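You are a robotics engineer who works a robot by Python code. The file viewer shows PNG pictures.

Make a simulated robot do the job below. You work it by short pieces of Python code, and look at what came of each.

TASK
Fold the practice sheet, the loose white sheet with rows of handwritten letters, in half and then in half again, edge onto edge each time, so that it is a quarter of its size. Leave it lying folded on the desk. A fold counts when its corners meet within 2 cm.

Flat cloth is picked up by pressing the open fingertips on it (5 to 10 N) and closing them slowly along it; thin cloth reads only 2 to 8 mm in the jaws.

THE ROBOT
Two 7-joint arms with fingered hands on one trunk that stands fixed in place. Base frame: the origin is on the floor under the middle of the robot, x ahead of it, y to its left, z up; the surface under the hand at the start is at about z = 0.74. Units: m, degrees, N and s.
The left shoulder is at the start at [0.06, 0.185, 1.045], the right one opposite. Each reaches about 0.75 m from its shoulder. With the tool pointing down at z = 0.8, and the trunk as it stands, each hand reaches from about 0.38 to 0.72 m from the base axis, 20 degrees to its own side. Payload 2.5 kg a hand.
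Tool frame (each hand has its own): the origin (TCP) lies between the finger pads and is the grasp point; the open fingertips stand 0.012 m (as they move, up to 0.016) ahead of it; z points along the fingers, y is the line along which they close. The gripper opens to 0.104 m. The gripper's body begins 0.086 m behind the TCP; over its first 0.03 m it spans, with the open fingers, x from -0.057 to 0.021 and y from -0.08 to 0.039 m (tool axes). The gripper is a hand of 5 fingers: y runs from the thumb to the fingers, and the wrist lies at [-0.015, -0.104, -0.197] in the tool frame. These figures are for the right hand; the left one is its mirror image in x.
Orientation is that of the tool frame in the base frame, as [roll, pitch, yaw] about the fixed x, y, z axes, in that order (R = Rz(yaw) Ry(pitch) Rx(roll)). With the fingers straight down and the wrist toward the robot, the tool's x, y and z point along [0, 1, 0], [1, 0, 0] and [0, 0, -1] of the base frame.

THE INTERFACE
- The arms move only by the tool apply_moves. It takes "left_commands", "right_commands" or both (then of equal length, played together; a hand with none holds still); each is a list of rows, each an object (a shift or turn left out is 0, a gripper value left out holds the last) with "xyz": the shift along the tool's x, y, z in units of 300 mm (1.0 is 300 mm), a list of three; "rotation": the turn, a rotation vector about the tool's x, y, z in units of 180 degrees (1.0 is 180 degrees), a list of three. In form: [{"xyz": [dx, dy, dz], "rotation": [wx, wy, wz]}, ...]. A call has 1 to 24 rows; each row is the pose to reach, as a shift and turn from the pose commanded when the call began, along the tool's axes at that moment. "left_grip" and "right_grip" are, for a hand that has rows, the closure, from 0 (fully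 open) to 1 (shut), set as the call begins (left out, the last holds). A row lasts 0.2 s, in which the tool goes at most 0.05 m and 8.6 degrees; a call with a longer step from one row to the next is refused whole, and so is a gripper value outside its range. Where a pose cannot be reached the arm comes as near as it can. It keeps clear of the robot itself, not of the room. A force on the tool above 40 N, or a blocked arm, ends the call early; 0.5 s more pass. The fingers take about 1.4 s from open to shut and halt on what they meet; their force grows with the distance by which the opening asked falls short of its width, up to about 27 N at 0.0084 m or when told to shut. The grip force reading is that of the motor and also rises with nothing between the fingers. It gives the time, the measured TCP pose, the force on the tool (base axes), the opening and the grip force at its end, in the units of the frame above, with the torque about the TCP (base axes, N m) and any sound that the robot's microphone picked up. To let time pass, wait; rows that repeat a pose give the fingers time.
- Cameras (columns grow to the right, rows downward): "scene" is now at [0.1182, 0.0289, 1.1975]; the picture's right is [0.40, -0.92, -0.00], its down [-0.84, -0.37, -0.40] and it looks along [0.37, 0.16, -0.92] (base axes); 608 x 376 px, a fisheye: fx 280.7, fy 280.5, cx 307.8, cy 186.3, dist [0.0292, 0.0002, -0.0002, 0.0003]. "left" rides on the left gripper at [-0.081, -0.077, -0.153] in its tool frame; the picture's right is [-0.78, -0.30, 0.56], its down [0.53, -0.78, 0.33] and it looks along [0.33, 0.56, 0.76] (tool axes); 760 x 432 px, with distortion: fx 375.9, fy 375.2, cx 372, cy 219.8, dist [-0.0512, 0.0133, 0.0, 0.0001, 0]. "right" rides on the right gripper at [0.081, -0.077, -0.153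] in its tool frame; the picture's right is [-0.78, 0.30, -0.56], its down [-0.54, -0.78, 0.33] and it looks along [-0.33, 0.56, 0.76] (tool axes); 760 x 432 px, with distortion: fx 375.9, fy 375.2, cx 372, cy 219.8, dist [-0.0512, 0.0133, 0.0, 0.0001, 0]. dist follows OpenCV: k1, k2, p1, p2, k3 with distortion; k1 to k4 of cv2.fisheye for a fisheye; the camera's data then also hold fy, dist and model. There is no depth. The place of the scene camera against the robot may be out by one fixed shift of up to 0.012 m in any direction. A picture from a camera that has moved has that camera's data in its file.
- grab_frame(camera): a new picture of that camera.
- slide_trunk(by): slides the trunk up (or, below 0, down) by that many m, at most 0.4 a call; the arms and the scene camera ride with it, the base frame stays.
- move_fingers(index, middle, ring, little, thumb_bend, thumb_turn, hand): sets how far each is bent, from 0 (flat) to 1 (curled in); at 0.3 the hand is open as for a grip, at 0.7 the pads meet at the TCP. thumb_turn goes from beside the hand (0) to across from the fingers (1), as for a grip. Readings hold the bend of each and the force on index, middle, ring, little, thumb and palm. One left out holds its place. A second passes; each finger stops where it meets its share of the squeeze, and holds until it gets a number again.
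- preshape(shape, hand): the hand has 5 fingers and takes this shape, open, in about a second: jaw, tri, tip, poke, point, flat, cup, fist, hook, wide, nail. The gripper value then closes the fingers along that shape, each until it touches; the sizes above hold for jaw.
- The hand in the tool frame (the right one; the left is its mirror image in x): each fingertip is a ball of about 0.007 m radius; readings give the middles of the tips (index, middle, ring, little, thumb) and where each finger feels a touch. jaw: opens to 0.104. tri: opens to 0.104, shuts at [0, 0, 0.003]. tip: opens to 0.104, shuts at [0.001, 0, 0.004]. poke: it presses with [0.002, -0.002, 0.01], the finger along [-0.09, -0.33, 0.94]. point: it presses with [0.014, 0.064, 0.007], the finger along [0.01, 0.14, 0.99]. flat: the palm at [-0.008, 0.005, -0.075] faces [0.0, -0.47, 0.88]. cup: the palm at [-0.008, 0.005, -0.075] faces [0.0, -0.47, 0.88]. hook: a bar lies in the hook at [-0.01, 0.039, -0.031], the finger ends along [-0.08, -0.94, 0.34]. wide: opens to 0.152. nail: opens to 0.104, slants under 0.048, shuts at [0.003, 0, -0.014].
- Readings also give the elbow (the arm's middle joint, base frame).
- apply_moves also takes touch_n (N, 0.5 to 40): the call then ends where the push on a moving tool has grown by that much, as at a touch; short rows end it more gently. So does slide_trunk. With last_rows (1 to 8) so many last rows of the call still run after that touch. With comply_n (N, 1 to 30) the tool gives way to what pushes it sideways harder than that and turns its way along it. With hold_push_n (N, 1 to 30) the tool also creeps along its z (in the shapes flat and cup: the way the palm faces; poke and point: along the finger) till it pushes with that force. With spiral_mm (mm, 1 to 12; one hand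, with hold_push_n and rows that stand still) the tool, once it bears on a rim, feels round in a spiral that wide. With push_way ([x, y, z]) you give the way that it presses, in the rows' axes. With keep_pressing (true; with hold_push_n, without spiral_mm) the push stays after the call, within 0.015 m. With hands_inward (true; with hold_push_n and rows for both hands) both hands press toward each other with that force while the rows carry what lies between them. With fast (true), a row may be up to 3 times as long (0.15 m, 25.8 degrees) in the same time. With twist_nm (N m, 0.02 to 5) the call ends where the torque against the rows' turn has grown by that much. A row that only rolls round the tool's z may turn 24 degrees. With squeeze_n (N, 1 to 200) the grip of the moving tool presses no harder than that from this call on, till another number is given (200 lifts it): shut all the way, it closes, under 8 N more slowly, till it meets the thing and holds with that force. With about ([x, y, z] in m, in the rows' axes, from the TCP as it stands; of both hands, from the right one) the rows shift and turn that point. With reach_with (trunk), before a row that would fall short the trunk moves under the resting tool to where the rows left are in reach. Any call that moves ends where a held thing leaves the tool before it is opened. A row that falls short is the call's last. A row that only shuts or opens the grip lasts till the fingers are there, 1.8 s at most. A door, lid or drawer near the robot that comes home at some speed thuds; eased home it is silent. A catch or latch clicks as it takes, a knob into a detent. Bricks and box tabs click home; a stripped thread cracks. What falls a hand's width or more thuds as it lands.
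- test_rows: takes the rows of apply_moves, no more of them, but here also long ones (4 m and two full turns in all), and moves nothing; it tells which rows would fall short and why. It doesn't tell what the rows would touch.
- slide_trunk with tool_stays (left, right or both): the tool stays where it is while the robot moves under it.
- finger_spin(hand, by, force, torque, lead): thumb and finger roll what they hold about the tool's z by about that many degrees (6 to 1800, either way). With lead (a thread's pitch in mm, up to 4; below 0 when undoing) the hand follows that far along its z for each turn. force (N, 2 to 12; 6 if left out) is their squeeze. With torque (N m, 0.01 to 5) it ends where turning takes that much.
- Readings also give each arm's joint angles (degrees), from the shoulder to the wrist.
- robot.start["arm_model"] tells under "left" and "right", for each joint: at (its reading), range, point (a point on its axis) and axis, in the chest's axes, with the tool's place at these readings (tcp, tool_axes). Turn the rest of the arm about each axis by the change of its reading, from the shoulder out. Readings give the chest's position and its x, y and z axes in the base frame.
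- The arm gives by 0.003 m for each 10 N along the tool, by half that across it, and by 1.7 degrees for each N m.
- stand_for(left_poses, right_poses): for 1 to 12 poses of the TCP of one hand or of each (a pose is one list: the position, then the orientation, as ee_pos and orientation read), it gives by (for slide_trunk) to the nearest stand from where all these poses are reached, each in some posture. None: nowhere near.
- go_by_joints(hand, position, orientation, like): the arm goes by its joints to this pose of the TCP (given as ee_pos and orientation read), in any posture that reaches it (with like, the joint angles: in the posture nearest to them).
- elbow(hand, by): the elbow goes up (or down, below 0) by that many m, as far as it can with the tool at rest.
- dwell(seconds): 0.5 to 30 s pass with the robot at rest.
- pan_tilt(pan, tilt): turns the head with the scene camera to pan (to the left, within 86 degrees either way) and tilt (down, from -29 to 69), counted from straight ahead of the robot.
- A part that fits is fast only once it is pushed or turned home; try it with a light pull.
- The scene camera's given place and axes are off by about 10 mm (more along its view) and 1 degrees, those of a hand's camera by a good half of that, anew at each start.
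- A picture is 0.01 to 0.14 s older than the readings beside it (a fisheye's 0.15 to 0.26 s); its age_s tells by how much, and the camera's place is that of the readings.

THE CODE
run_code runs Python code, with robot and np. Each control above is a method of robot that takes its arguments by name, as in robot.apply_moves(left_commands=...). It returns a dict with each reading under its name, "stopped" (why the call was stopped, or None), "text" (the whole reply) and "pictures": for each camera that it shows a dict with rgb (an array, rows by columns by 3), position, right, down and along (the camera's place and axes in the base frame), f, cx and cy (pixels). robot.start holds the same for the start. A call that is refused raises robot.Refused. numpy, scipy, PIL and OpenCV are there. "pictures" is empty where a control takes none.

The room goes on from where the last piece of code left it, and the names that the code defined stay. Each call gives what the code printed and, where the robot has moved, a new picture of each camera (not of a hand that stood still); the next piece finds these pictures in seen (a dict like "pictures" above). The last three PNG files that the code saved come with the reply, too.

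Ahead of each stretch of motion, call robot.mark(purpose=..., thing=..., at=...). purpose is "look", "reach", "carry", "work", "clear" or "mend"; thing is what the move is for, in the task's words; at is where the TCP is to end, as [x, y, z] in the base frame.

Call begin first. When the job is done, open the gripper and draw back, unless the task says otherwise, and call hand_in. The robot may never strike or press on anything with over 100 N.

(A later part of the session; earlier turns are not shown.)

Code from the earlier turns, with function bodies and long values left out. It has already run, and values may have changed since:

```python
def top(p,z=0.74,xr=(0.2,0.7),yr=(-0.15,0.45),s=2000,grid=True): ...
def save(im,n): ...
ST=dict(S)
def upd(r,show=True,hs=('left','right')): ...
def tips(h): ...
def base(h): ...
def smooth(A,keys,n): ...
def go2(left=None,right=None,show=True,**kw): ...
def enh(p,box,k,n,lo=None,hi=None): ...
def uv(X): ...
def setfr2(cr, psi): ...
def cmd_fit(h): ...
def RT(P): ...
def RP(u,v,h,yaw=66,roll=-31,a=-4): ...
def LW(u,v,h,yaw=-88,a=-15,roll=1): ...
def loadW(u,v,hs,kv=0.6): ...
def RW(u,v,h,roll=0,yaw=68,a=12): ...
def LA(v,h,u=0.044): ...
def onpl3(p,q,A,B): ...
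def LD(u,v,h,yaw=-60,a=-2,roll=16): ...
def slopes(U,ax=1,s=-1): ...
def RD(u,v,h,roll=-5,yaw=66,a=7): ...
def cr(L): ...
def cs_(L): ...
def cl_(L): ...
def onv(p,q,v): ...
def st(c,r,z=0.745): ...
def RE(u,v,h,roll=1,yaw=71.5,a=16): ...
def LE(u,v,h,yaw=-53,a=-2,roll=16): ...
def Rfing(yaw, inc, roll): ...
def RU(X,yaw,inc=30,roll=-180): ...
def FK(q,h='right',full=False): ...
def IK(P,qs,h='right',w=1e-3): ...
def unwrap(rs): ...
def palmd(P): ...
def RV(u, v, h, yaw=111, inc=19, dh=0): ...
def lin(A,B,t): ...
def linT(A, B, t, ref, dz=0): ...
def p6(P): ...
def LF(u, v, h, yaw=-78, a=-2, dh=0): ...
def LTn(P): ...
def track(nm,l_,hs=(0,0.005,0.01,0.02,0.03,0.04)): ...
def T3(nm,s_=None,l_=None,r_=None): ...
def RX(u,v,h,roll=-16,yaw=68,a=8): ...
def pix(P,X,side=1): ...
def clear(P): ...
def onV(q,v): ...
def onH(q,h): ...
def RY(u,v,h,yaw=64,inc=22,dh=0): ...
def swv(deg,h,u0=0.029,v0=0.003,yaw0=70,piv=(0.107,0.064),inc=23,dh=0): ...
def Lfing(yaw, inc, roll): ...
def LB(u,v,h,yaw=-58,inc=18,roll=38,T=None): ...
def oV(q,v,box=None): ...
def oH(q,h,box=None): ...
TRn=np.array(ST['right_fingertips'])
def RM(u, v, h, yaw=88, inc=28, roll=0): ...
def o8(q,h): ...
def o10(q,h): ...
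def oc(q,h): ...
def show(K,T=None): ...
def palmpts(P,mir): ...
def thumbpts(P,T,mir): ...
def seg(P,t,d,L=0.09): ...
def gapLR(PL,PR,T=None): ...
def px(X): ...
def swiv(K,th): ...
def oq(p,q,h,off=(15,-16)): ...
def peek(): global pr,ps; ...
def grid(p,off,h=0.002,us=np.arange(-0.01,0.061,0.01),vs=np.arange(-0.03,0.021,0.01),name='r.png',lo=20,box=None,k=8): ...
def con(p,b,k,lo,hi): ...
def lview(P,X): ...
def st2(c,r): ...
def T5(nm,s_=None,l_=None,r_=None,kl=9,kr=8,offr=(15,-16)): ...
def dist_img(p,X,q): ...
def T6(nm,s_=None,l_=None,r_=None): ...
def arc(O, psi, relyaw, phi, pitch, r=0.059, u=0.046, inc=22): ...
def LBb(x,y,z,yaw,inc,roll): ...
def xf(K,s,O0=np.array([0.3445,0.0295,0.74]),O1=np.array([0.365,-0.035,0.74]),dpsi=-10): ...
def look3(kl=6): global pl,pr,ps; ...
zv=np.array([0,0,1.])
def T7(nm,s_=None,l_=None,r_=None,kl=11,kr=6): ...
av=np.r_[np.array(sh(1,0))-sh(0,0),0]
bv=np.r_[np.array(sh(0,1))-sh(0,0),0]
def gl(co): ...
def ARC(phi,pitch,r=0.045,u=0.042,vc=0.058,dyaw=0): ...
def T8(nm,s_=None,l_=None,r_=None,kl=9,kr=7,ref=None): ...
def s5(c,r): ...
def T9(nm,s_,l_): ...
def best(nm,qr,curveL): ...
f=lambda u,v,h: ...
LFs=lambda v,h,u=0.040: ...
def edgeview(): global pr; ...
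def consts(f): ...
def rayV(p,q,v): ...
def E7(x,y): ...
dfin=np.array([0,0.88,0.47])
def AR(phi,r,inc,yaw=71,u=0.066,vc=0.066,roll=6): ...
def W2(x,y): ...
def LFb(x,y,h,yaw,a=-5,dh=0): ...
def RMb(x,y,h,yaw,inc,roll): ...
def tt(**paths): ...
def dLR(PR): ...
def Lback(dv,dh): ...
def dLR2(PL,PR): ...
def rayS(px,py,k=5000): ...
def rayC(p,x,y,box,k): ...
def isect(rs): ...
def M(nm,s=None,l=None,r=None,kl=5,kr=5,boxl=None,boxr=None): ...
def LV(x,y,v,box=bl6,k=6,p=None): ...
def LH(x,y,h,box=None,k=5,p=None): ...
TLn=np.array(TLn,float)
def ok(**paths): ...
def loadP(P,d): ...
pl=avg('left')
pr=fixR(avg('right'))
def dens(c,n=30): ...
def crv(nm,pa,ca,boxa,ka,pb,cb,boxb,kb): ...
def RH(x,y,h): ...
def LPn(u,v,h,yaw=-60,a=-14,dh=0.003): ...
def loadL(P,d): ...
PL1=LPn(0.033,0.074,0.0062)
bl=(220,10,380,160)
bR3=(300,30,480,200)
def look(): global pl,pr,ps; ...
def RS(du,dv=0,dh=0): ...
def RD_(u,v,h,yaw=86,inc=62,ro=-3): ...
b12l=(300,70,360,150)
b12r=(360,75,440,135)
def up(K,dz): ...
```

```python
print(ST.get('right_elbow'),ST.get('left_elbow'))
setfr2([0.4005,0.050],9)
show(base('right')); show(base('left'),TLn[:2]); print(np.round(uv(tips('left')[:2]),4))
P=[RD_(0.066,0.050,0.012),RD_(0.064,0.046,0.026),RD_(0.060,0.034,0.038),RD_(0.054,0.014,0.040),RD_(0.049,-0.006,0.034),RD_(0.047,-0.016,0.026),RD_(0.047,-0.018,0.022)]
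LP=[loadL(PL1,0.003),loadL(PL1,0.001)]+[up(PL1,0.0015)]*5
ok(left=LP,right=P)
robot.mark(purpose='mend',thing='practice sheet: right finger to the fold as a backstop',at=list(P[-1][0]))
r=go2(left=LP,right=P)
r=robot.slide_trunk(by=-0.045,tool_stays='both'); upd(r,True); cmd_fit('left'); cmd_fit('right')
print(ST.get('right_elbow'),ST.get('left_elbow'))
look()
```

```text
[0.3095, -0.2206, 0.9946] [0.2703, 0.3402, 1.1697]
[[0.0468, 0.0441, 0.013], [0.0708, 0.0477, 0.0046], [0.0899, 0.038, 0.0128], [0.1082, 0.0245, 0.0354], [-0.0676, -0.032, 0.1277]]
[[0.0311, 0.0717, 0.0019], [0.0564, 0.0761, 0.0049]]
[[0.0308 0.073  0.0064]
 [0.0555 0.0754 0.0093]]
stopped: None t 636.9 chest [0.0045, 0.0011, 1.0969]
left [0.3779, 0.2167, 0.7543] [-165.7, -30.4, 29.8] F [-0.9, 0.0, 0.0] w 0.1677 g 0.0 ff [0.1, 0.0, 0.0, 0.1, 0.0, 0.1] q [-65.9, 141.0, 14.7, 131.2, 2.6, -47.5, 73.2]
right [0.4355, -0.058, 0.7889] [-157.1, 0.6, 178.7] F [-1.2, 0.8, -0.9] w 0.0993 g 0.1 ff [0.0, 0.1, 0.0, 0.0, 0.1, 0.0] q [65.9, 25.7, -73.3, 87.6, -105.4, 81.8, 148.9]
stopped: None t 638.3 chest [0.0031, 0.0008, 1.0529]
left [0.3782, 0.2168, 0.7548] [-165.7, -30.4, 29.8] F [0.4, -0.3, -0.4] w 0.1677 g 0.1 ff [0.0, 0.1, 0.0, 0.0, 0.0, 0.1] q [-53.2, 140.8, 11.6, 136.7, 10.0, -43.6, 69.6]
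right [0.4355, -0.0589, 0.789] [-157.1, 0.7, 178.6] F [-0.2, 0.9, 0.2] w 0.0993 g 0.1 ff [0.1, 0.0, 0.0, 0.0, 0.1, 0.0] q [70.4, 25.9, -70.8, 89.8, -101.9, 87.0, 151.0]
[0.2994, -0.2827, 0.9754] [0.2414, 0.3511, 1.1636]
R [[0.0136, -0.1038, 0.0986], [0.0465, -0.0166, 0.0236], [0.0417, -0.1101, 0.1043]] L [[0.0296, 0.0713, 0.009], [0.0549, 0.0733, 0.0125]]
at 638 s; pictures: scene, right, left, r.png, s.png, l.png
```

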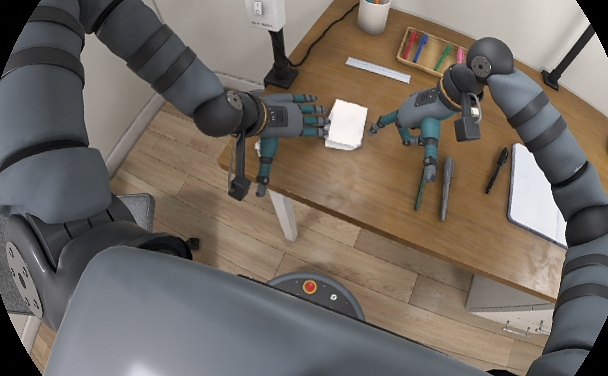

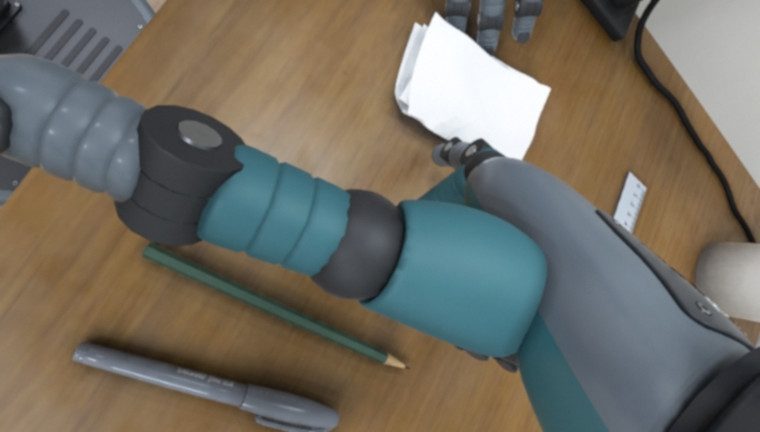

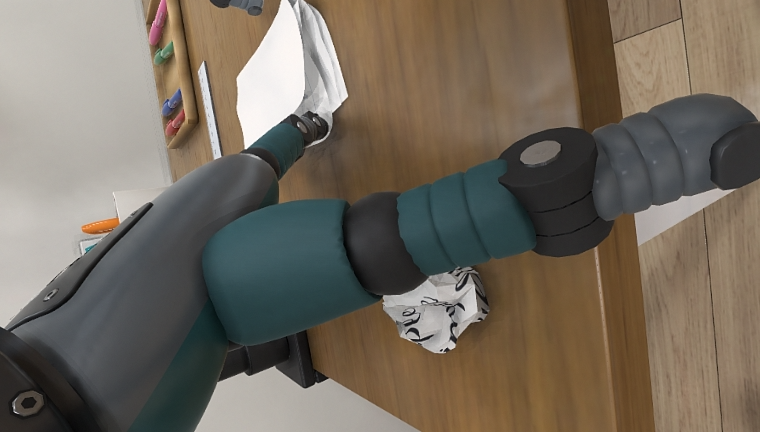

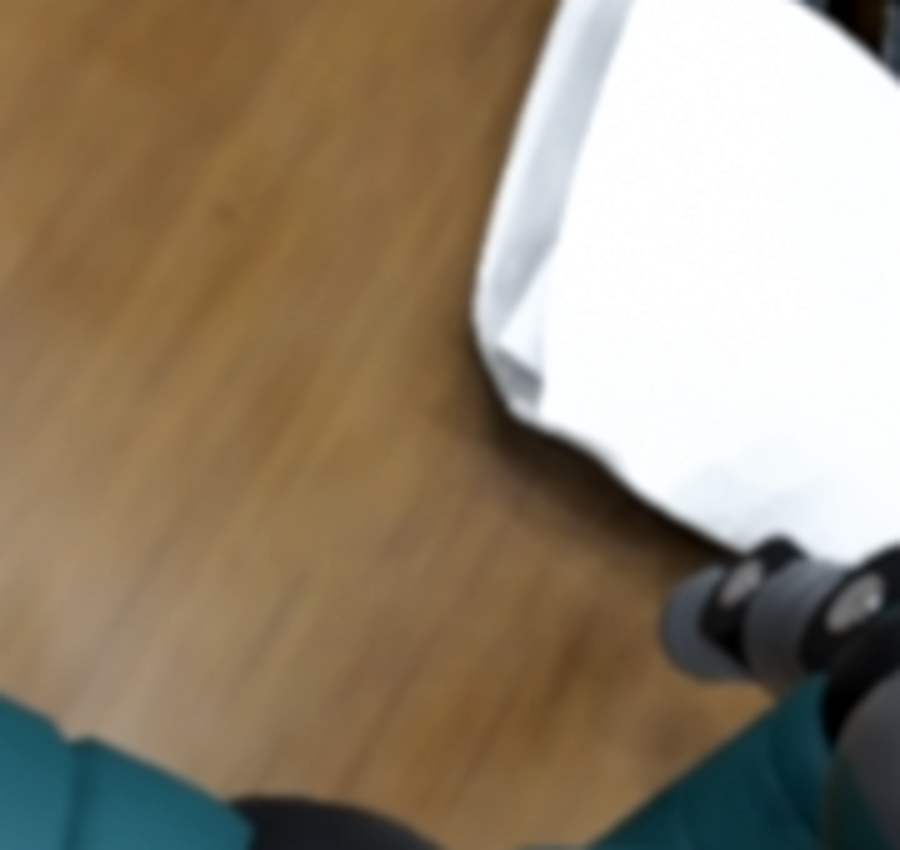

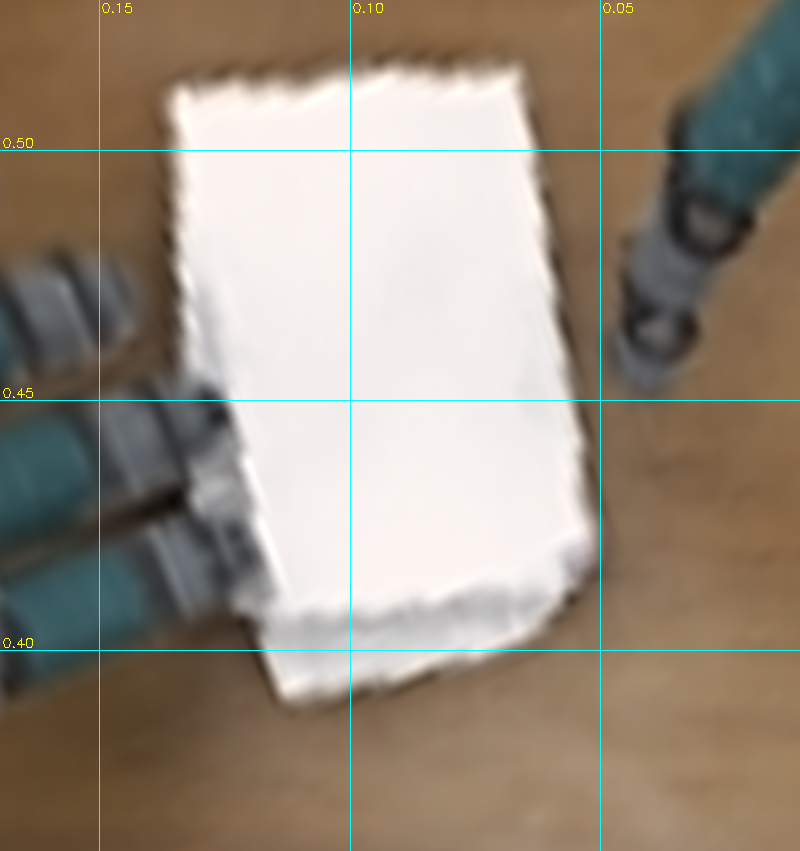

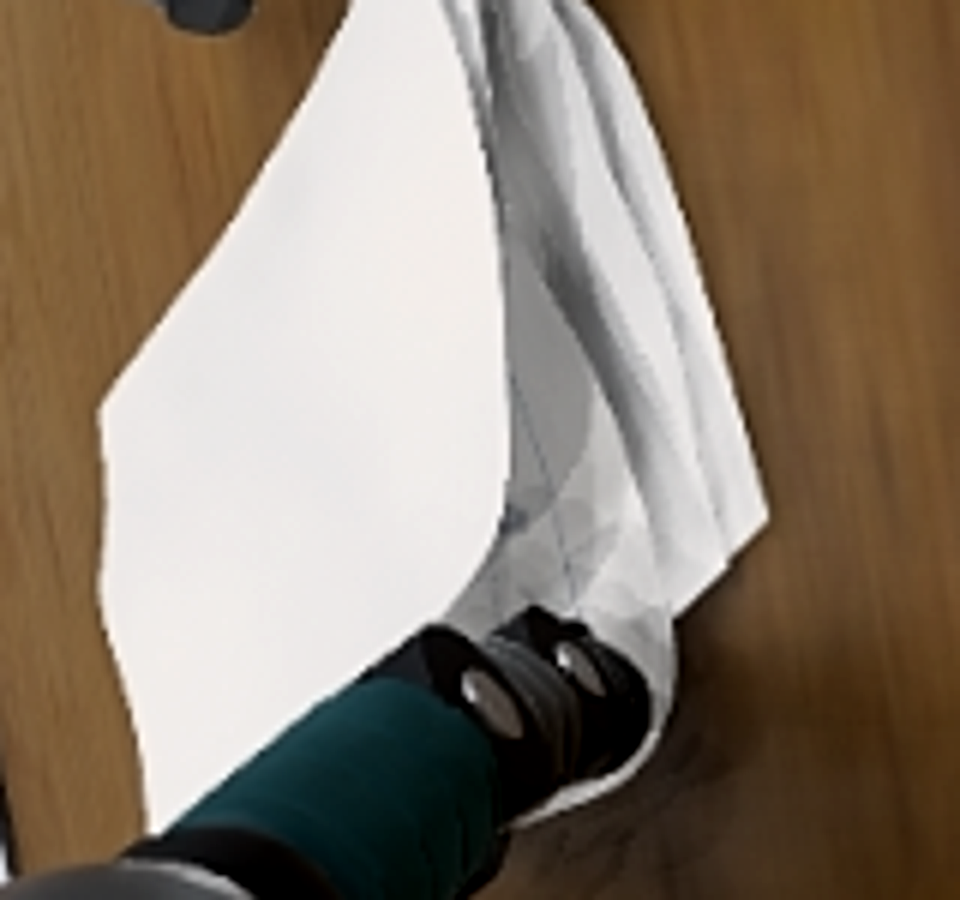

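```python
def LN(u,v,h,yaw=-63,a=-13,dh=0.001): return LF(u,v,h,yaw,a,dh)
show(base('left'),TLn[:2])
P=[RD_(0.047,-0.014,0.014),RD_(0.047,-0.010,0.0088),RD_(0.047,-0.0085,0.0080)]
LP=[base('left')]*2+[LN(0.031,0.069,0.0095,-60.5,-14,0.0025),LN(0.0325,0.0655,0.010,-61.5,-13.5,0.002),LN(0.034,0.0615,0.0102,-62.5),LN(0.0355,0.0575,0.0102),LN(0.037,0.054,0.0102),LN(0.037,0.054,0.0102)]
P=P+[P[-1]]*(len(LP)-len(P))
show(LP[-1],TLn); print([float(palmd(K).min()) for K in LP]); ok(left=LP,right=P)
robot.mark(purpose='work',thing='practice sheet: fingers under the top layer to make slack',at=list(LP[-1][0]))
r=go2(left=LP,right=P)
bR3=(370,0,570,190)
look()
```

```text
[[0.0304, 0.0702, 0.0112], [0.0558, 0.0746, 0.014]]
[[0.037, 0.054, 0.0102], [0.0627, 0.0569, 0.0112], [0.0771, 0.0668, 0.0275], [0.0823, 0.0881, 0.053], [-0.1212, 0.136, 0.0491]]
[0.032, 0.032, 0.031, 0.031, 0.031, 0.032, 0.033, 0.033]
stopped: None t 640.1 chest [0.0043, 0.0007, 1.0525]
left [0.3954, 0.2052, 0.7507] [-166.6, -26.4, 26.8] F [0.9, 0.0, 1.0] w 0.1677 g 0.1 ff [0.0, 0.0, 0.0, 0.0, 0.0, 0.1] q [-54.4, 137.5, 16.6, 130.9, 18.6, -34.0, 58.2]
right [0.4356, -0.048, 0.7746] [-156.8, 1.3, 178.6] F [0.3, 0.0, 0.3] w 0.0993 g 0.0 ff [0.0, 0.0, 0.1, 0.1, 0.1, 0.0] q [69.2, 24.4, -72.1, 89.5, -104.1, 85.4, 152.1]
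R [[0.015, -0.0927, 0.0841], [0.0478, -0.0074, 0.0083], [0.043, -0.0989, 0.0901]] L [[0.0389, 0.0563, 0.0075], [0.0642, 0.0562, 0.009]]
at 640 s; pictures: scene, right, left, r.png, s.png, l.png
```

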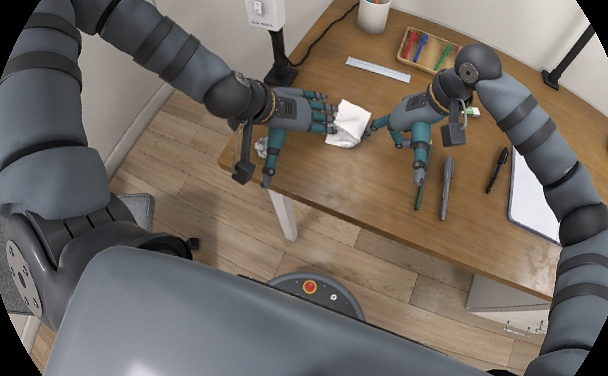

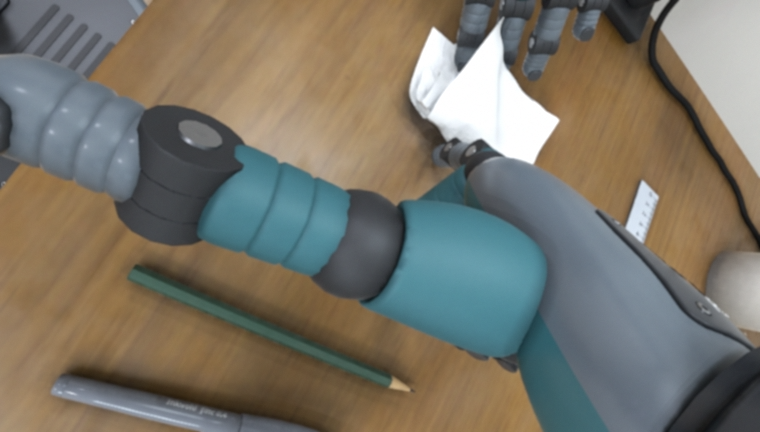

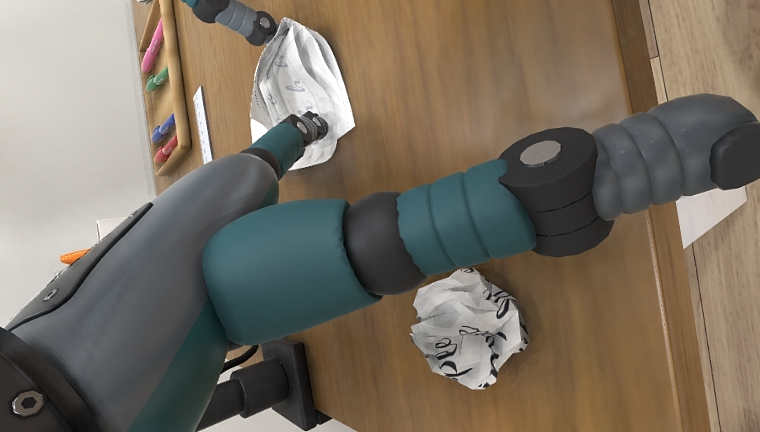

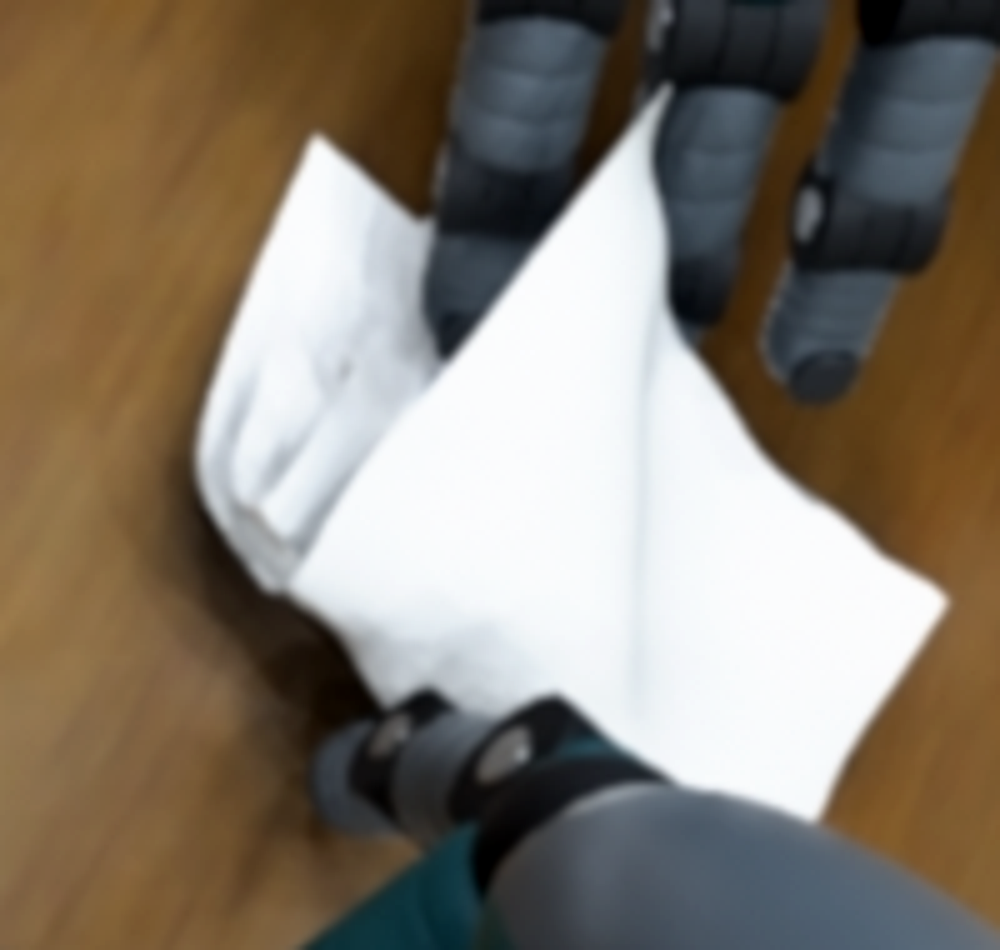

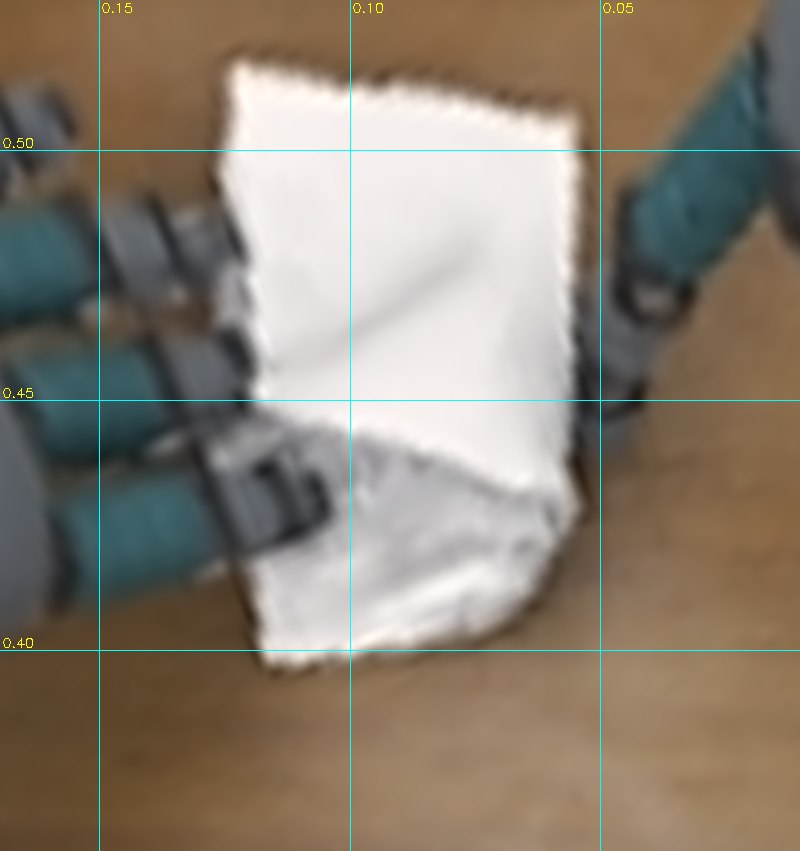

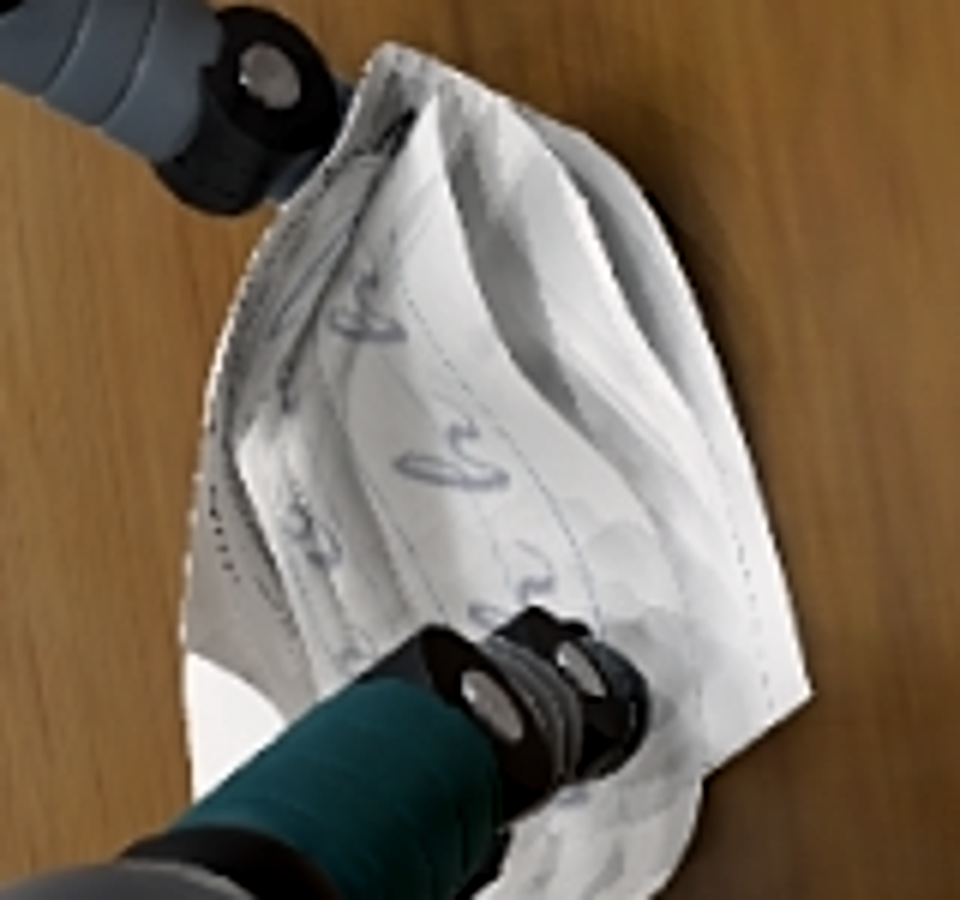

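```python
LP=[LN(0.037,0.0545,0.012),LN(0.037,0.057,0.0125),LN(0.037,0.0595,0.0125),LN(0.037,0.0595,0.0125)]
r=go2(left=LP,right=[P[-1]]*4)
look()
```

```text
stopped: None t 641.4 chest [0.0043, 0.0007, 1.0524]
left [0.3932, 0.2103, 0.7547] [-166.7, -26.4, 26.8] F [0.0, 0.4, -0.1] w 0.1677 g 0.1 ff [0.1, 0.1, 0.0, 0.1, 0.1, 0.1] q [-52.9, 136.7, 15.3, 131.3, 18.6, -33.2, 57.5]
right [0.4355, -0.0478, 0.7746] [-156.8, 1.3, 178.6] F [1.1, -0.1, -0.6] w 0.0993 g 0.2 ff [0.0, 0.0, 0.0, 0.1, 0.0, 0.0] q [69.2, 24.4, -72.1, 89.5, -104.1, 85.4, 152.1]
R [[0.0149, -0.0925, 0.0841], [0.0478, -0.0072, 0.0083], [0.0429, -0.0987, 0.0901]] L [[0.0373, 0.0611, 0.0116], [0.0628, 0.0616, 0.0132]]
at 641 s; pictures: scene, left, r.png, s.png, l.png
```

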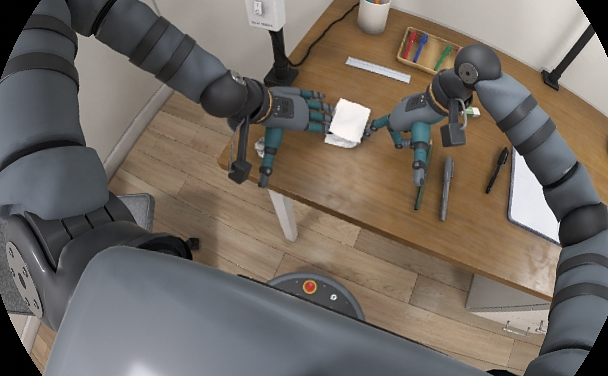

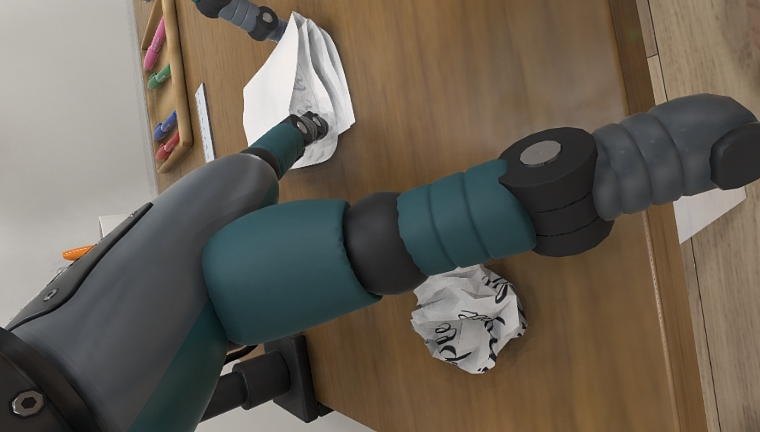

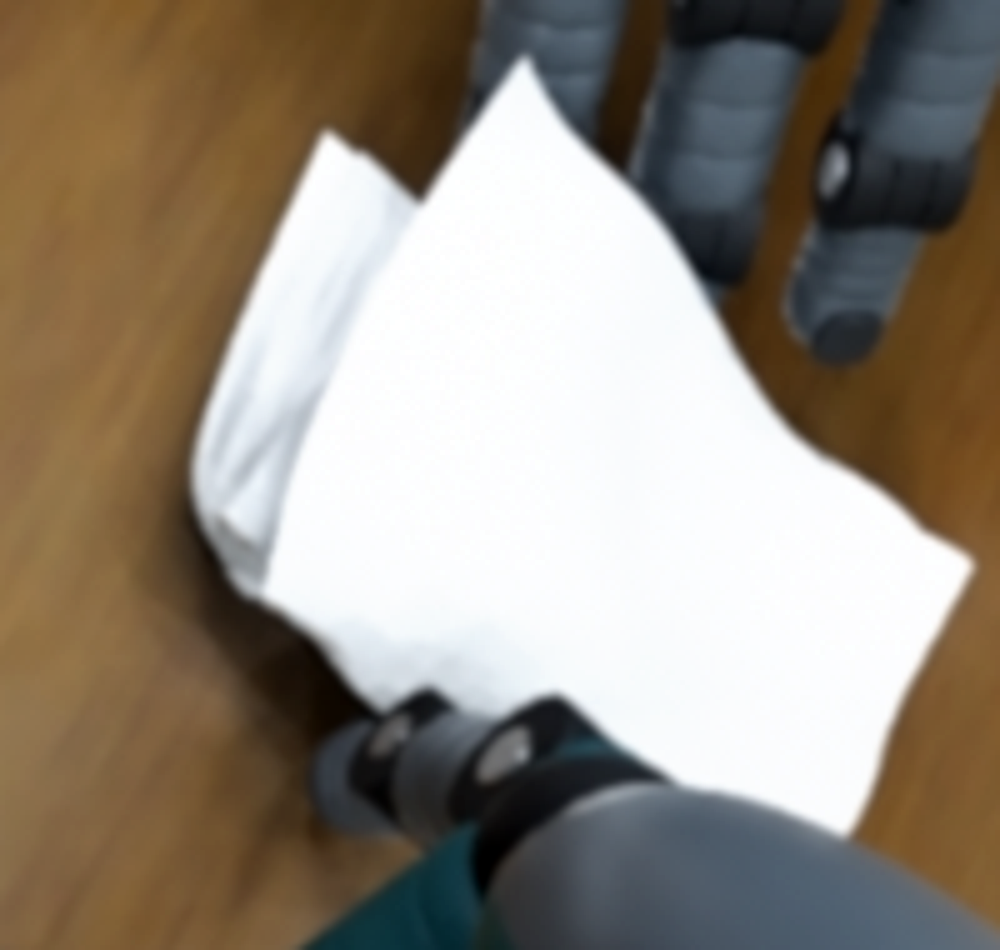

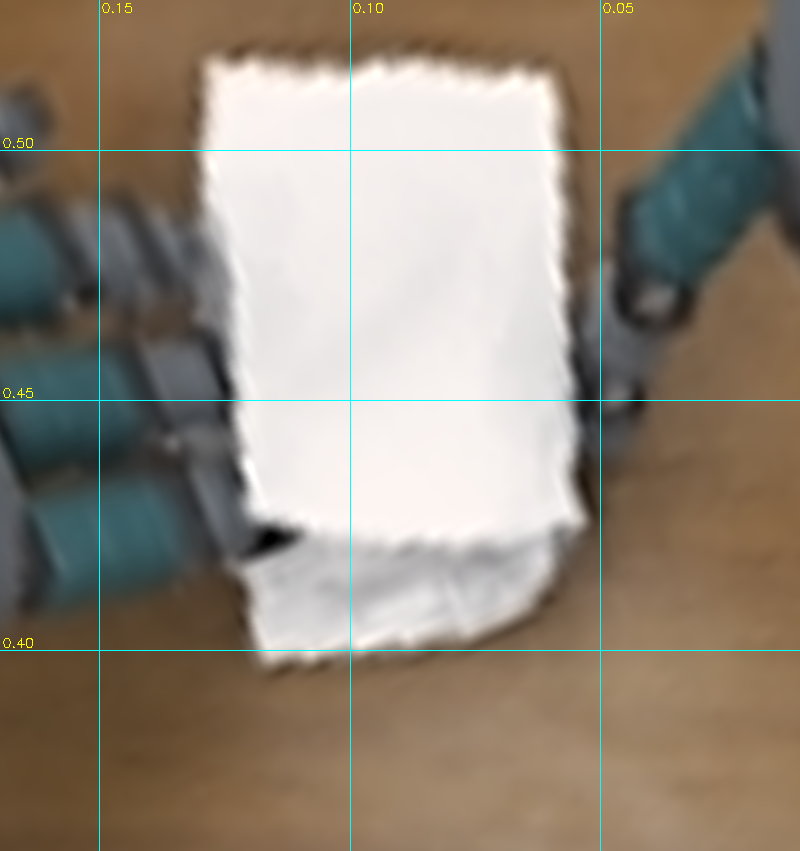

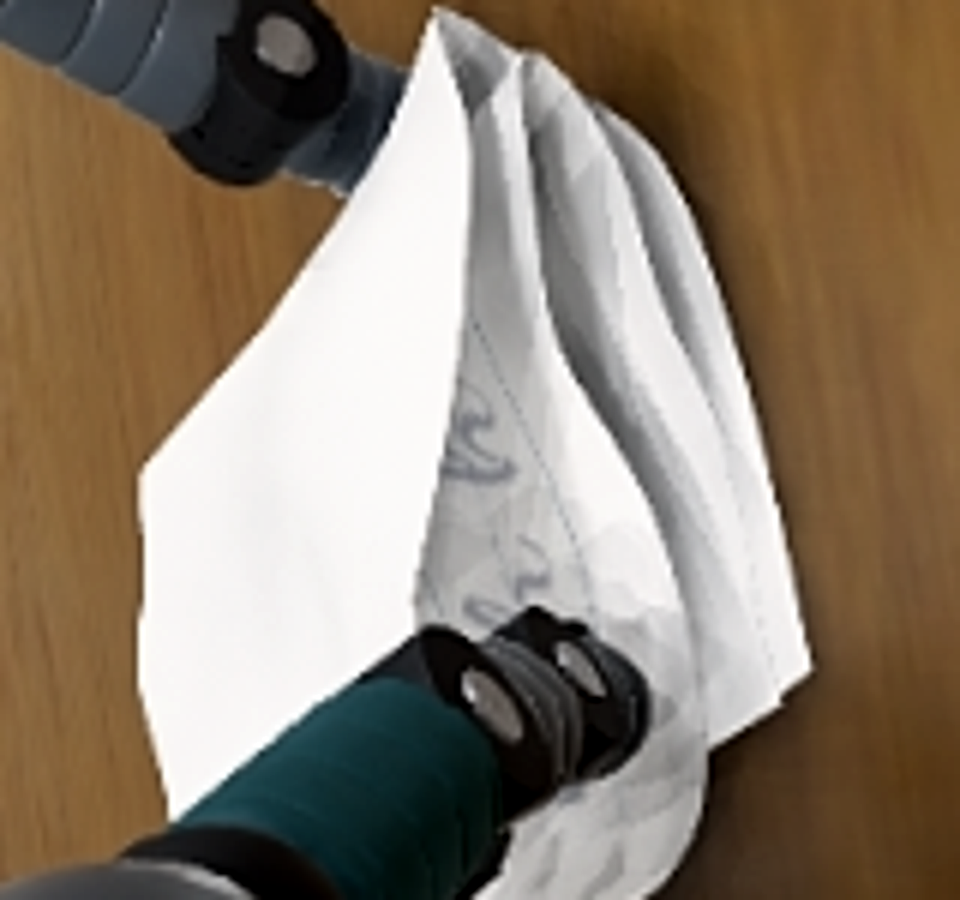

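```python
enh(pl,(285,115,360,175),14,'l.png',120,235)
bb=(285,115,360,175)
# rectify left picture onto h=0.005
save(top(pl,0.746,(0.385,0.445),(0.095,0.145),16000,True),'r.png')
M('LR',l=(812,668),r=(328,130),kl=6); M('LL',l=(415,600),r=(527,55),kl=6); M('CL',s=(205,58),r=(975,565)); M('vertex',s=(552,72),l=(140,470),kl=6); M('neartop',l=(438,8),r=(265,595),kl=6)
```

```text
LR [0.0132, 0.0694, 0.0035] [0.0013, 0.0013]
LL [0.018, 0.0631, 0.0387] [0.0013, 0.0013]
CL [0.1144, 0.0576, 0.026] [0.0033, 0.0033]
vertex [0.106, -0.0067, 0.0177] [0.0017, 0.0017]
neartop [0.0195, 0.0001, 0.0207] [0.0007, 0.0007]
at 641 s; pictures: l.png, r.png
```

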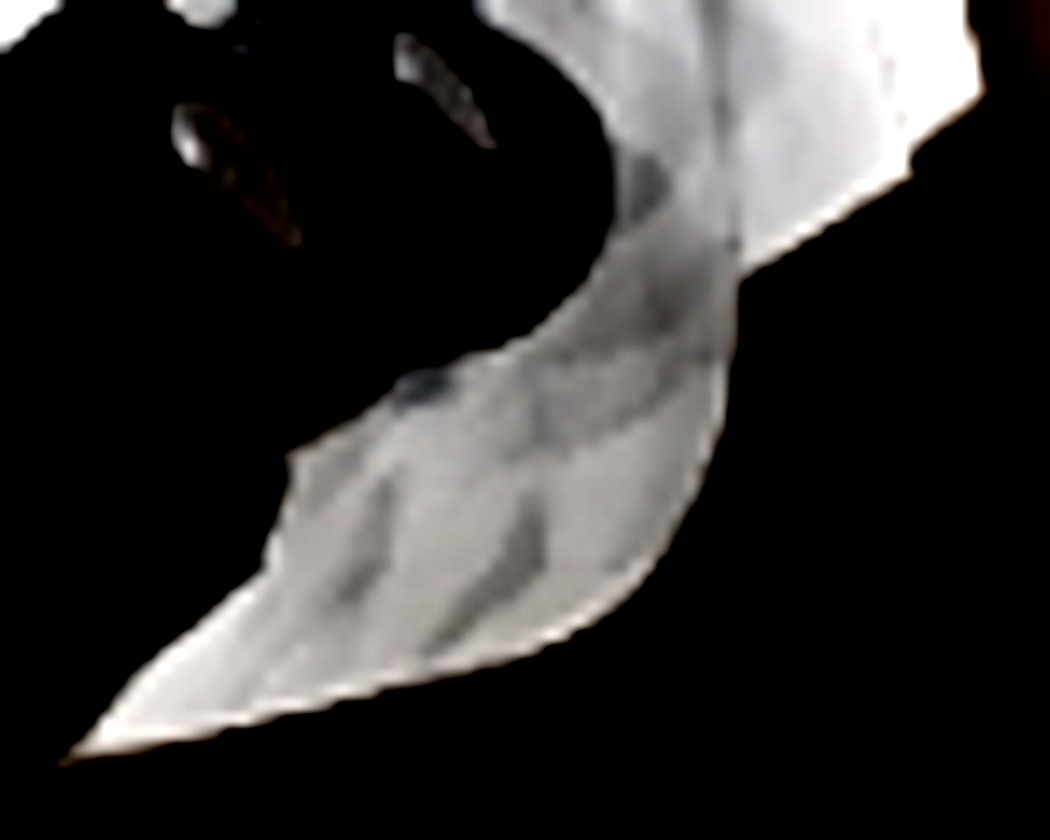

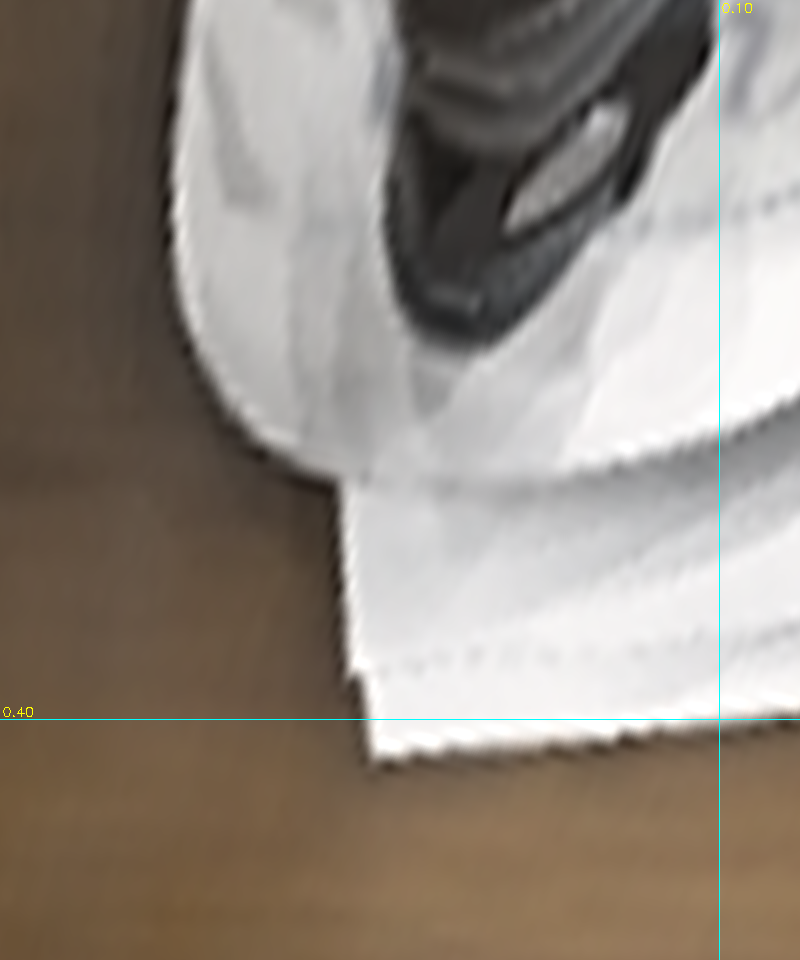

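```python
setfr2([0.4073,0.0548],4)
show(base('left'),TLn[:3]); show(base('right'))
BL=base('left')
def LS(du,dv=0,dh=0): return (BL[0]+av*du+bv*dv+zv*dh,BL[1])
P=smooth(base('right'),[RD_(0.055,-0.018,0.016),RD_(0.095,-0.018,0.026),RD_(0.120,0.005,0.026),RD_(0.121,0.035,0.018),RD_(0.113,0.052,0.0125)],9)+[RD_(0.111,0.052,0.012)]
LP=[BL]*len(P)+[LS(0.004),LS(0.010,-0.0003),LS(0.016,-0.0006),LS(0.022,-0.0008),LS(0.027,-0.001),LS(0.027,-0.001)]
P=P+[P[-1]]*6
for K in P[:10]: print(np.round(uv(K[0]+K[1]@TRn[1]),3).tolist(),end=' ')
ok(left=LP,right=P); print(palmd(LP[-1]))
robot.mark(purpose='work',thing='practice sheet: carry the slack toward the first fold',at=list(LP[-1][0]))
r=go2(left=LP,right=P)
bR3=(300,20,500,210); XR=(0.37,0.54)
look()
```

```text
[[0.0246, 0.0582, 0.0125], [0.0499, 0.0634, 0.0135], [0.0634, 0.0744, 0.0298]]
[[0.0168, -0.0144, 0.0164], [0.0404, -0.0087, 0.008], [0.0603, -0.0167, 0.0162], [0.0797, -0.0286, 0.0388], [-0.0905, -0.1001, 0.1311]]
[[0.049, -0.015, 0.013]] [[0.061, -0.02, 0.018]] [[0.078, -0.022, 0.023]] [[0.097, -0.017, 0.026]] [[0.114, -0.005, 0.027]] [[0.122, 0.012, 0.025]] [[0.123, 0.029, 0.02]] [[0.118, 0.042, 0.016]] [[0.113, 0.052, 0.012]] [[0.111, 0.052, 0.012]] [0.051 0.029]
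stopped: None t 644.9 chest [0.0047, 0.0012, 1.0522]
left [0.4215, 0.2074, 0.7545] [-166.7, -26.4, 26.7] F [-0.7, 0.7, 0.6] w 0.1676 g 0.0 ff [0.0, 0.1, 0.1, 0.0, 0.0, 0.1] q [-54.9, 138.8, 18.6, 125.1, 24.4, -29.6, 53.6]
right [0.4997, 0.0165, 0.78] [-156.8, 1.3, 178.6] F [-0.3, -0.5, -0.3] w 0.0993 g 0.0 ff [0.0, 0.1, 0.0, 0.1, 0.0, 0.0] q [75.5, 3.4, -72.8, 55.4, -103.5, 83.0, 140.0]
R [[0.0843, -0.0355, 0.0895], [0.1096, 0.0524, 0.0137], [0.1128, -0.0393, 0.0955]] L [[0.0526, 0.0549, 0.0114], [0.0779, 0.0575, 0.013]]
at 645 s; pictures: scene, right, left, r.png, s.png, l.png
```

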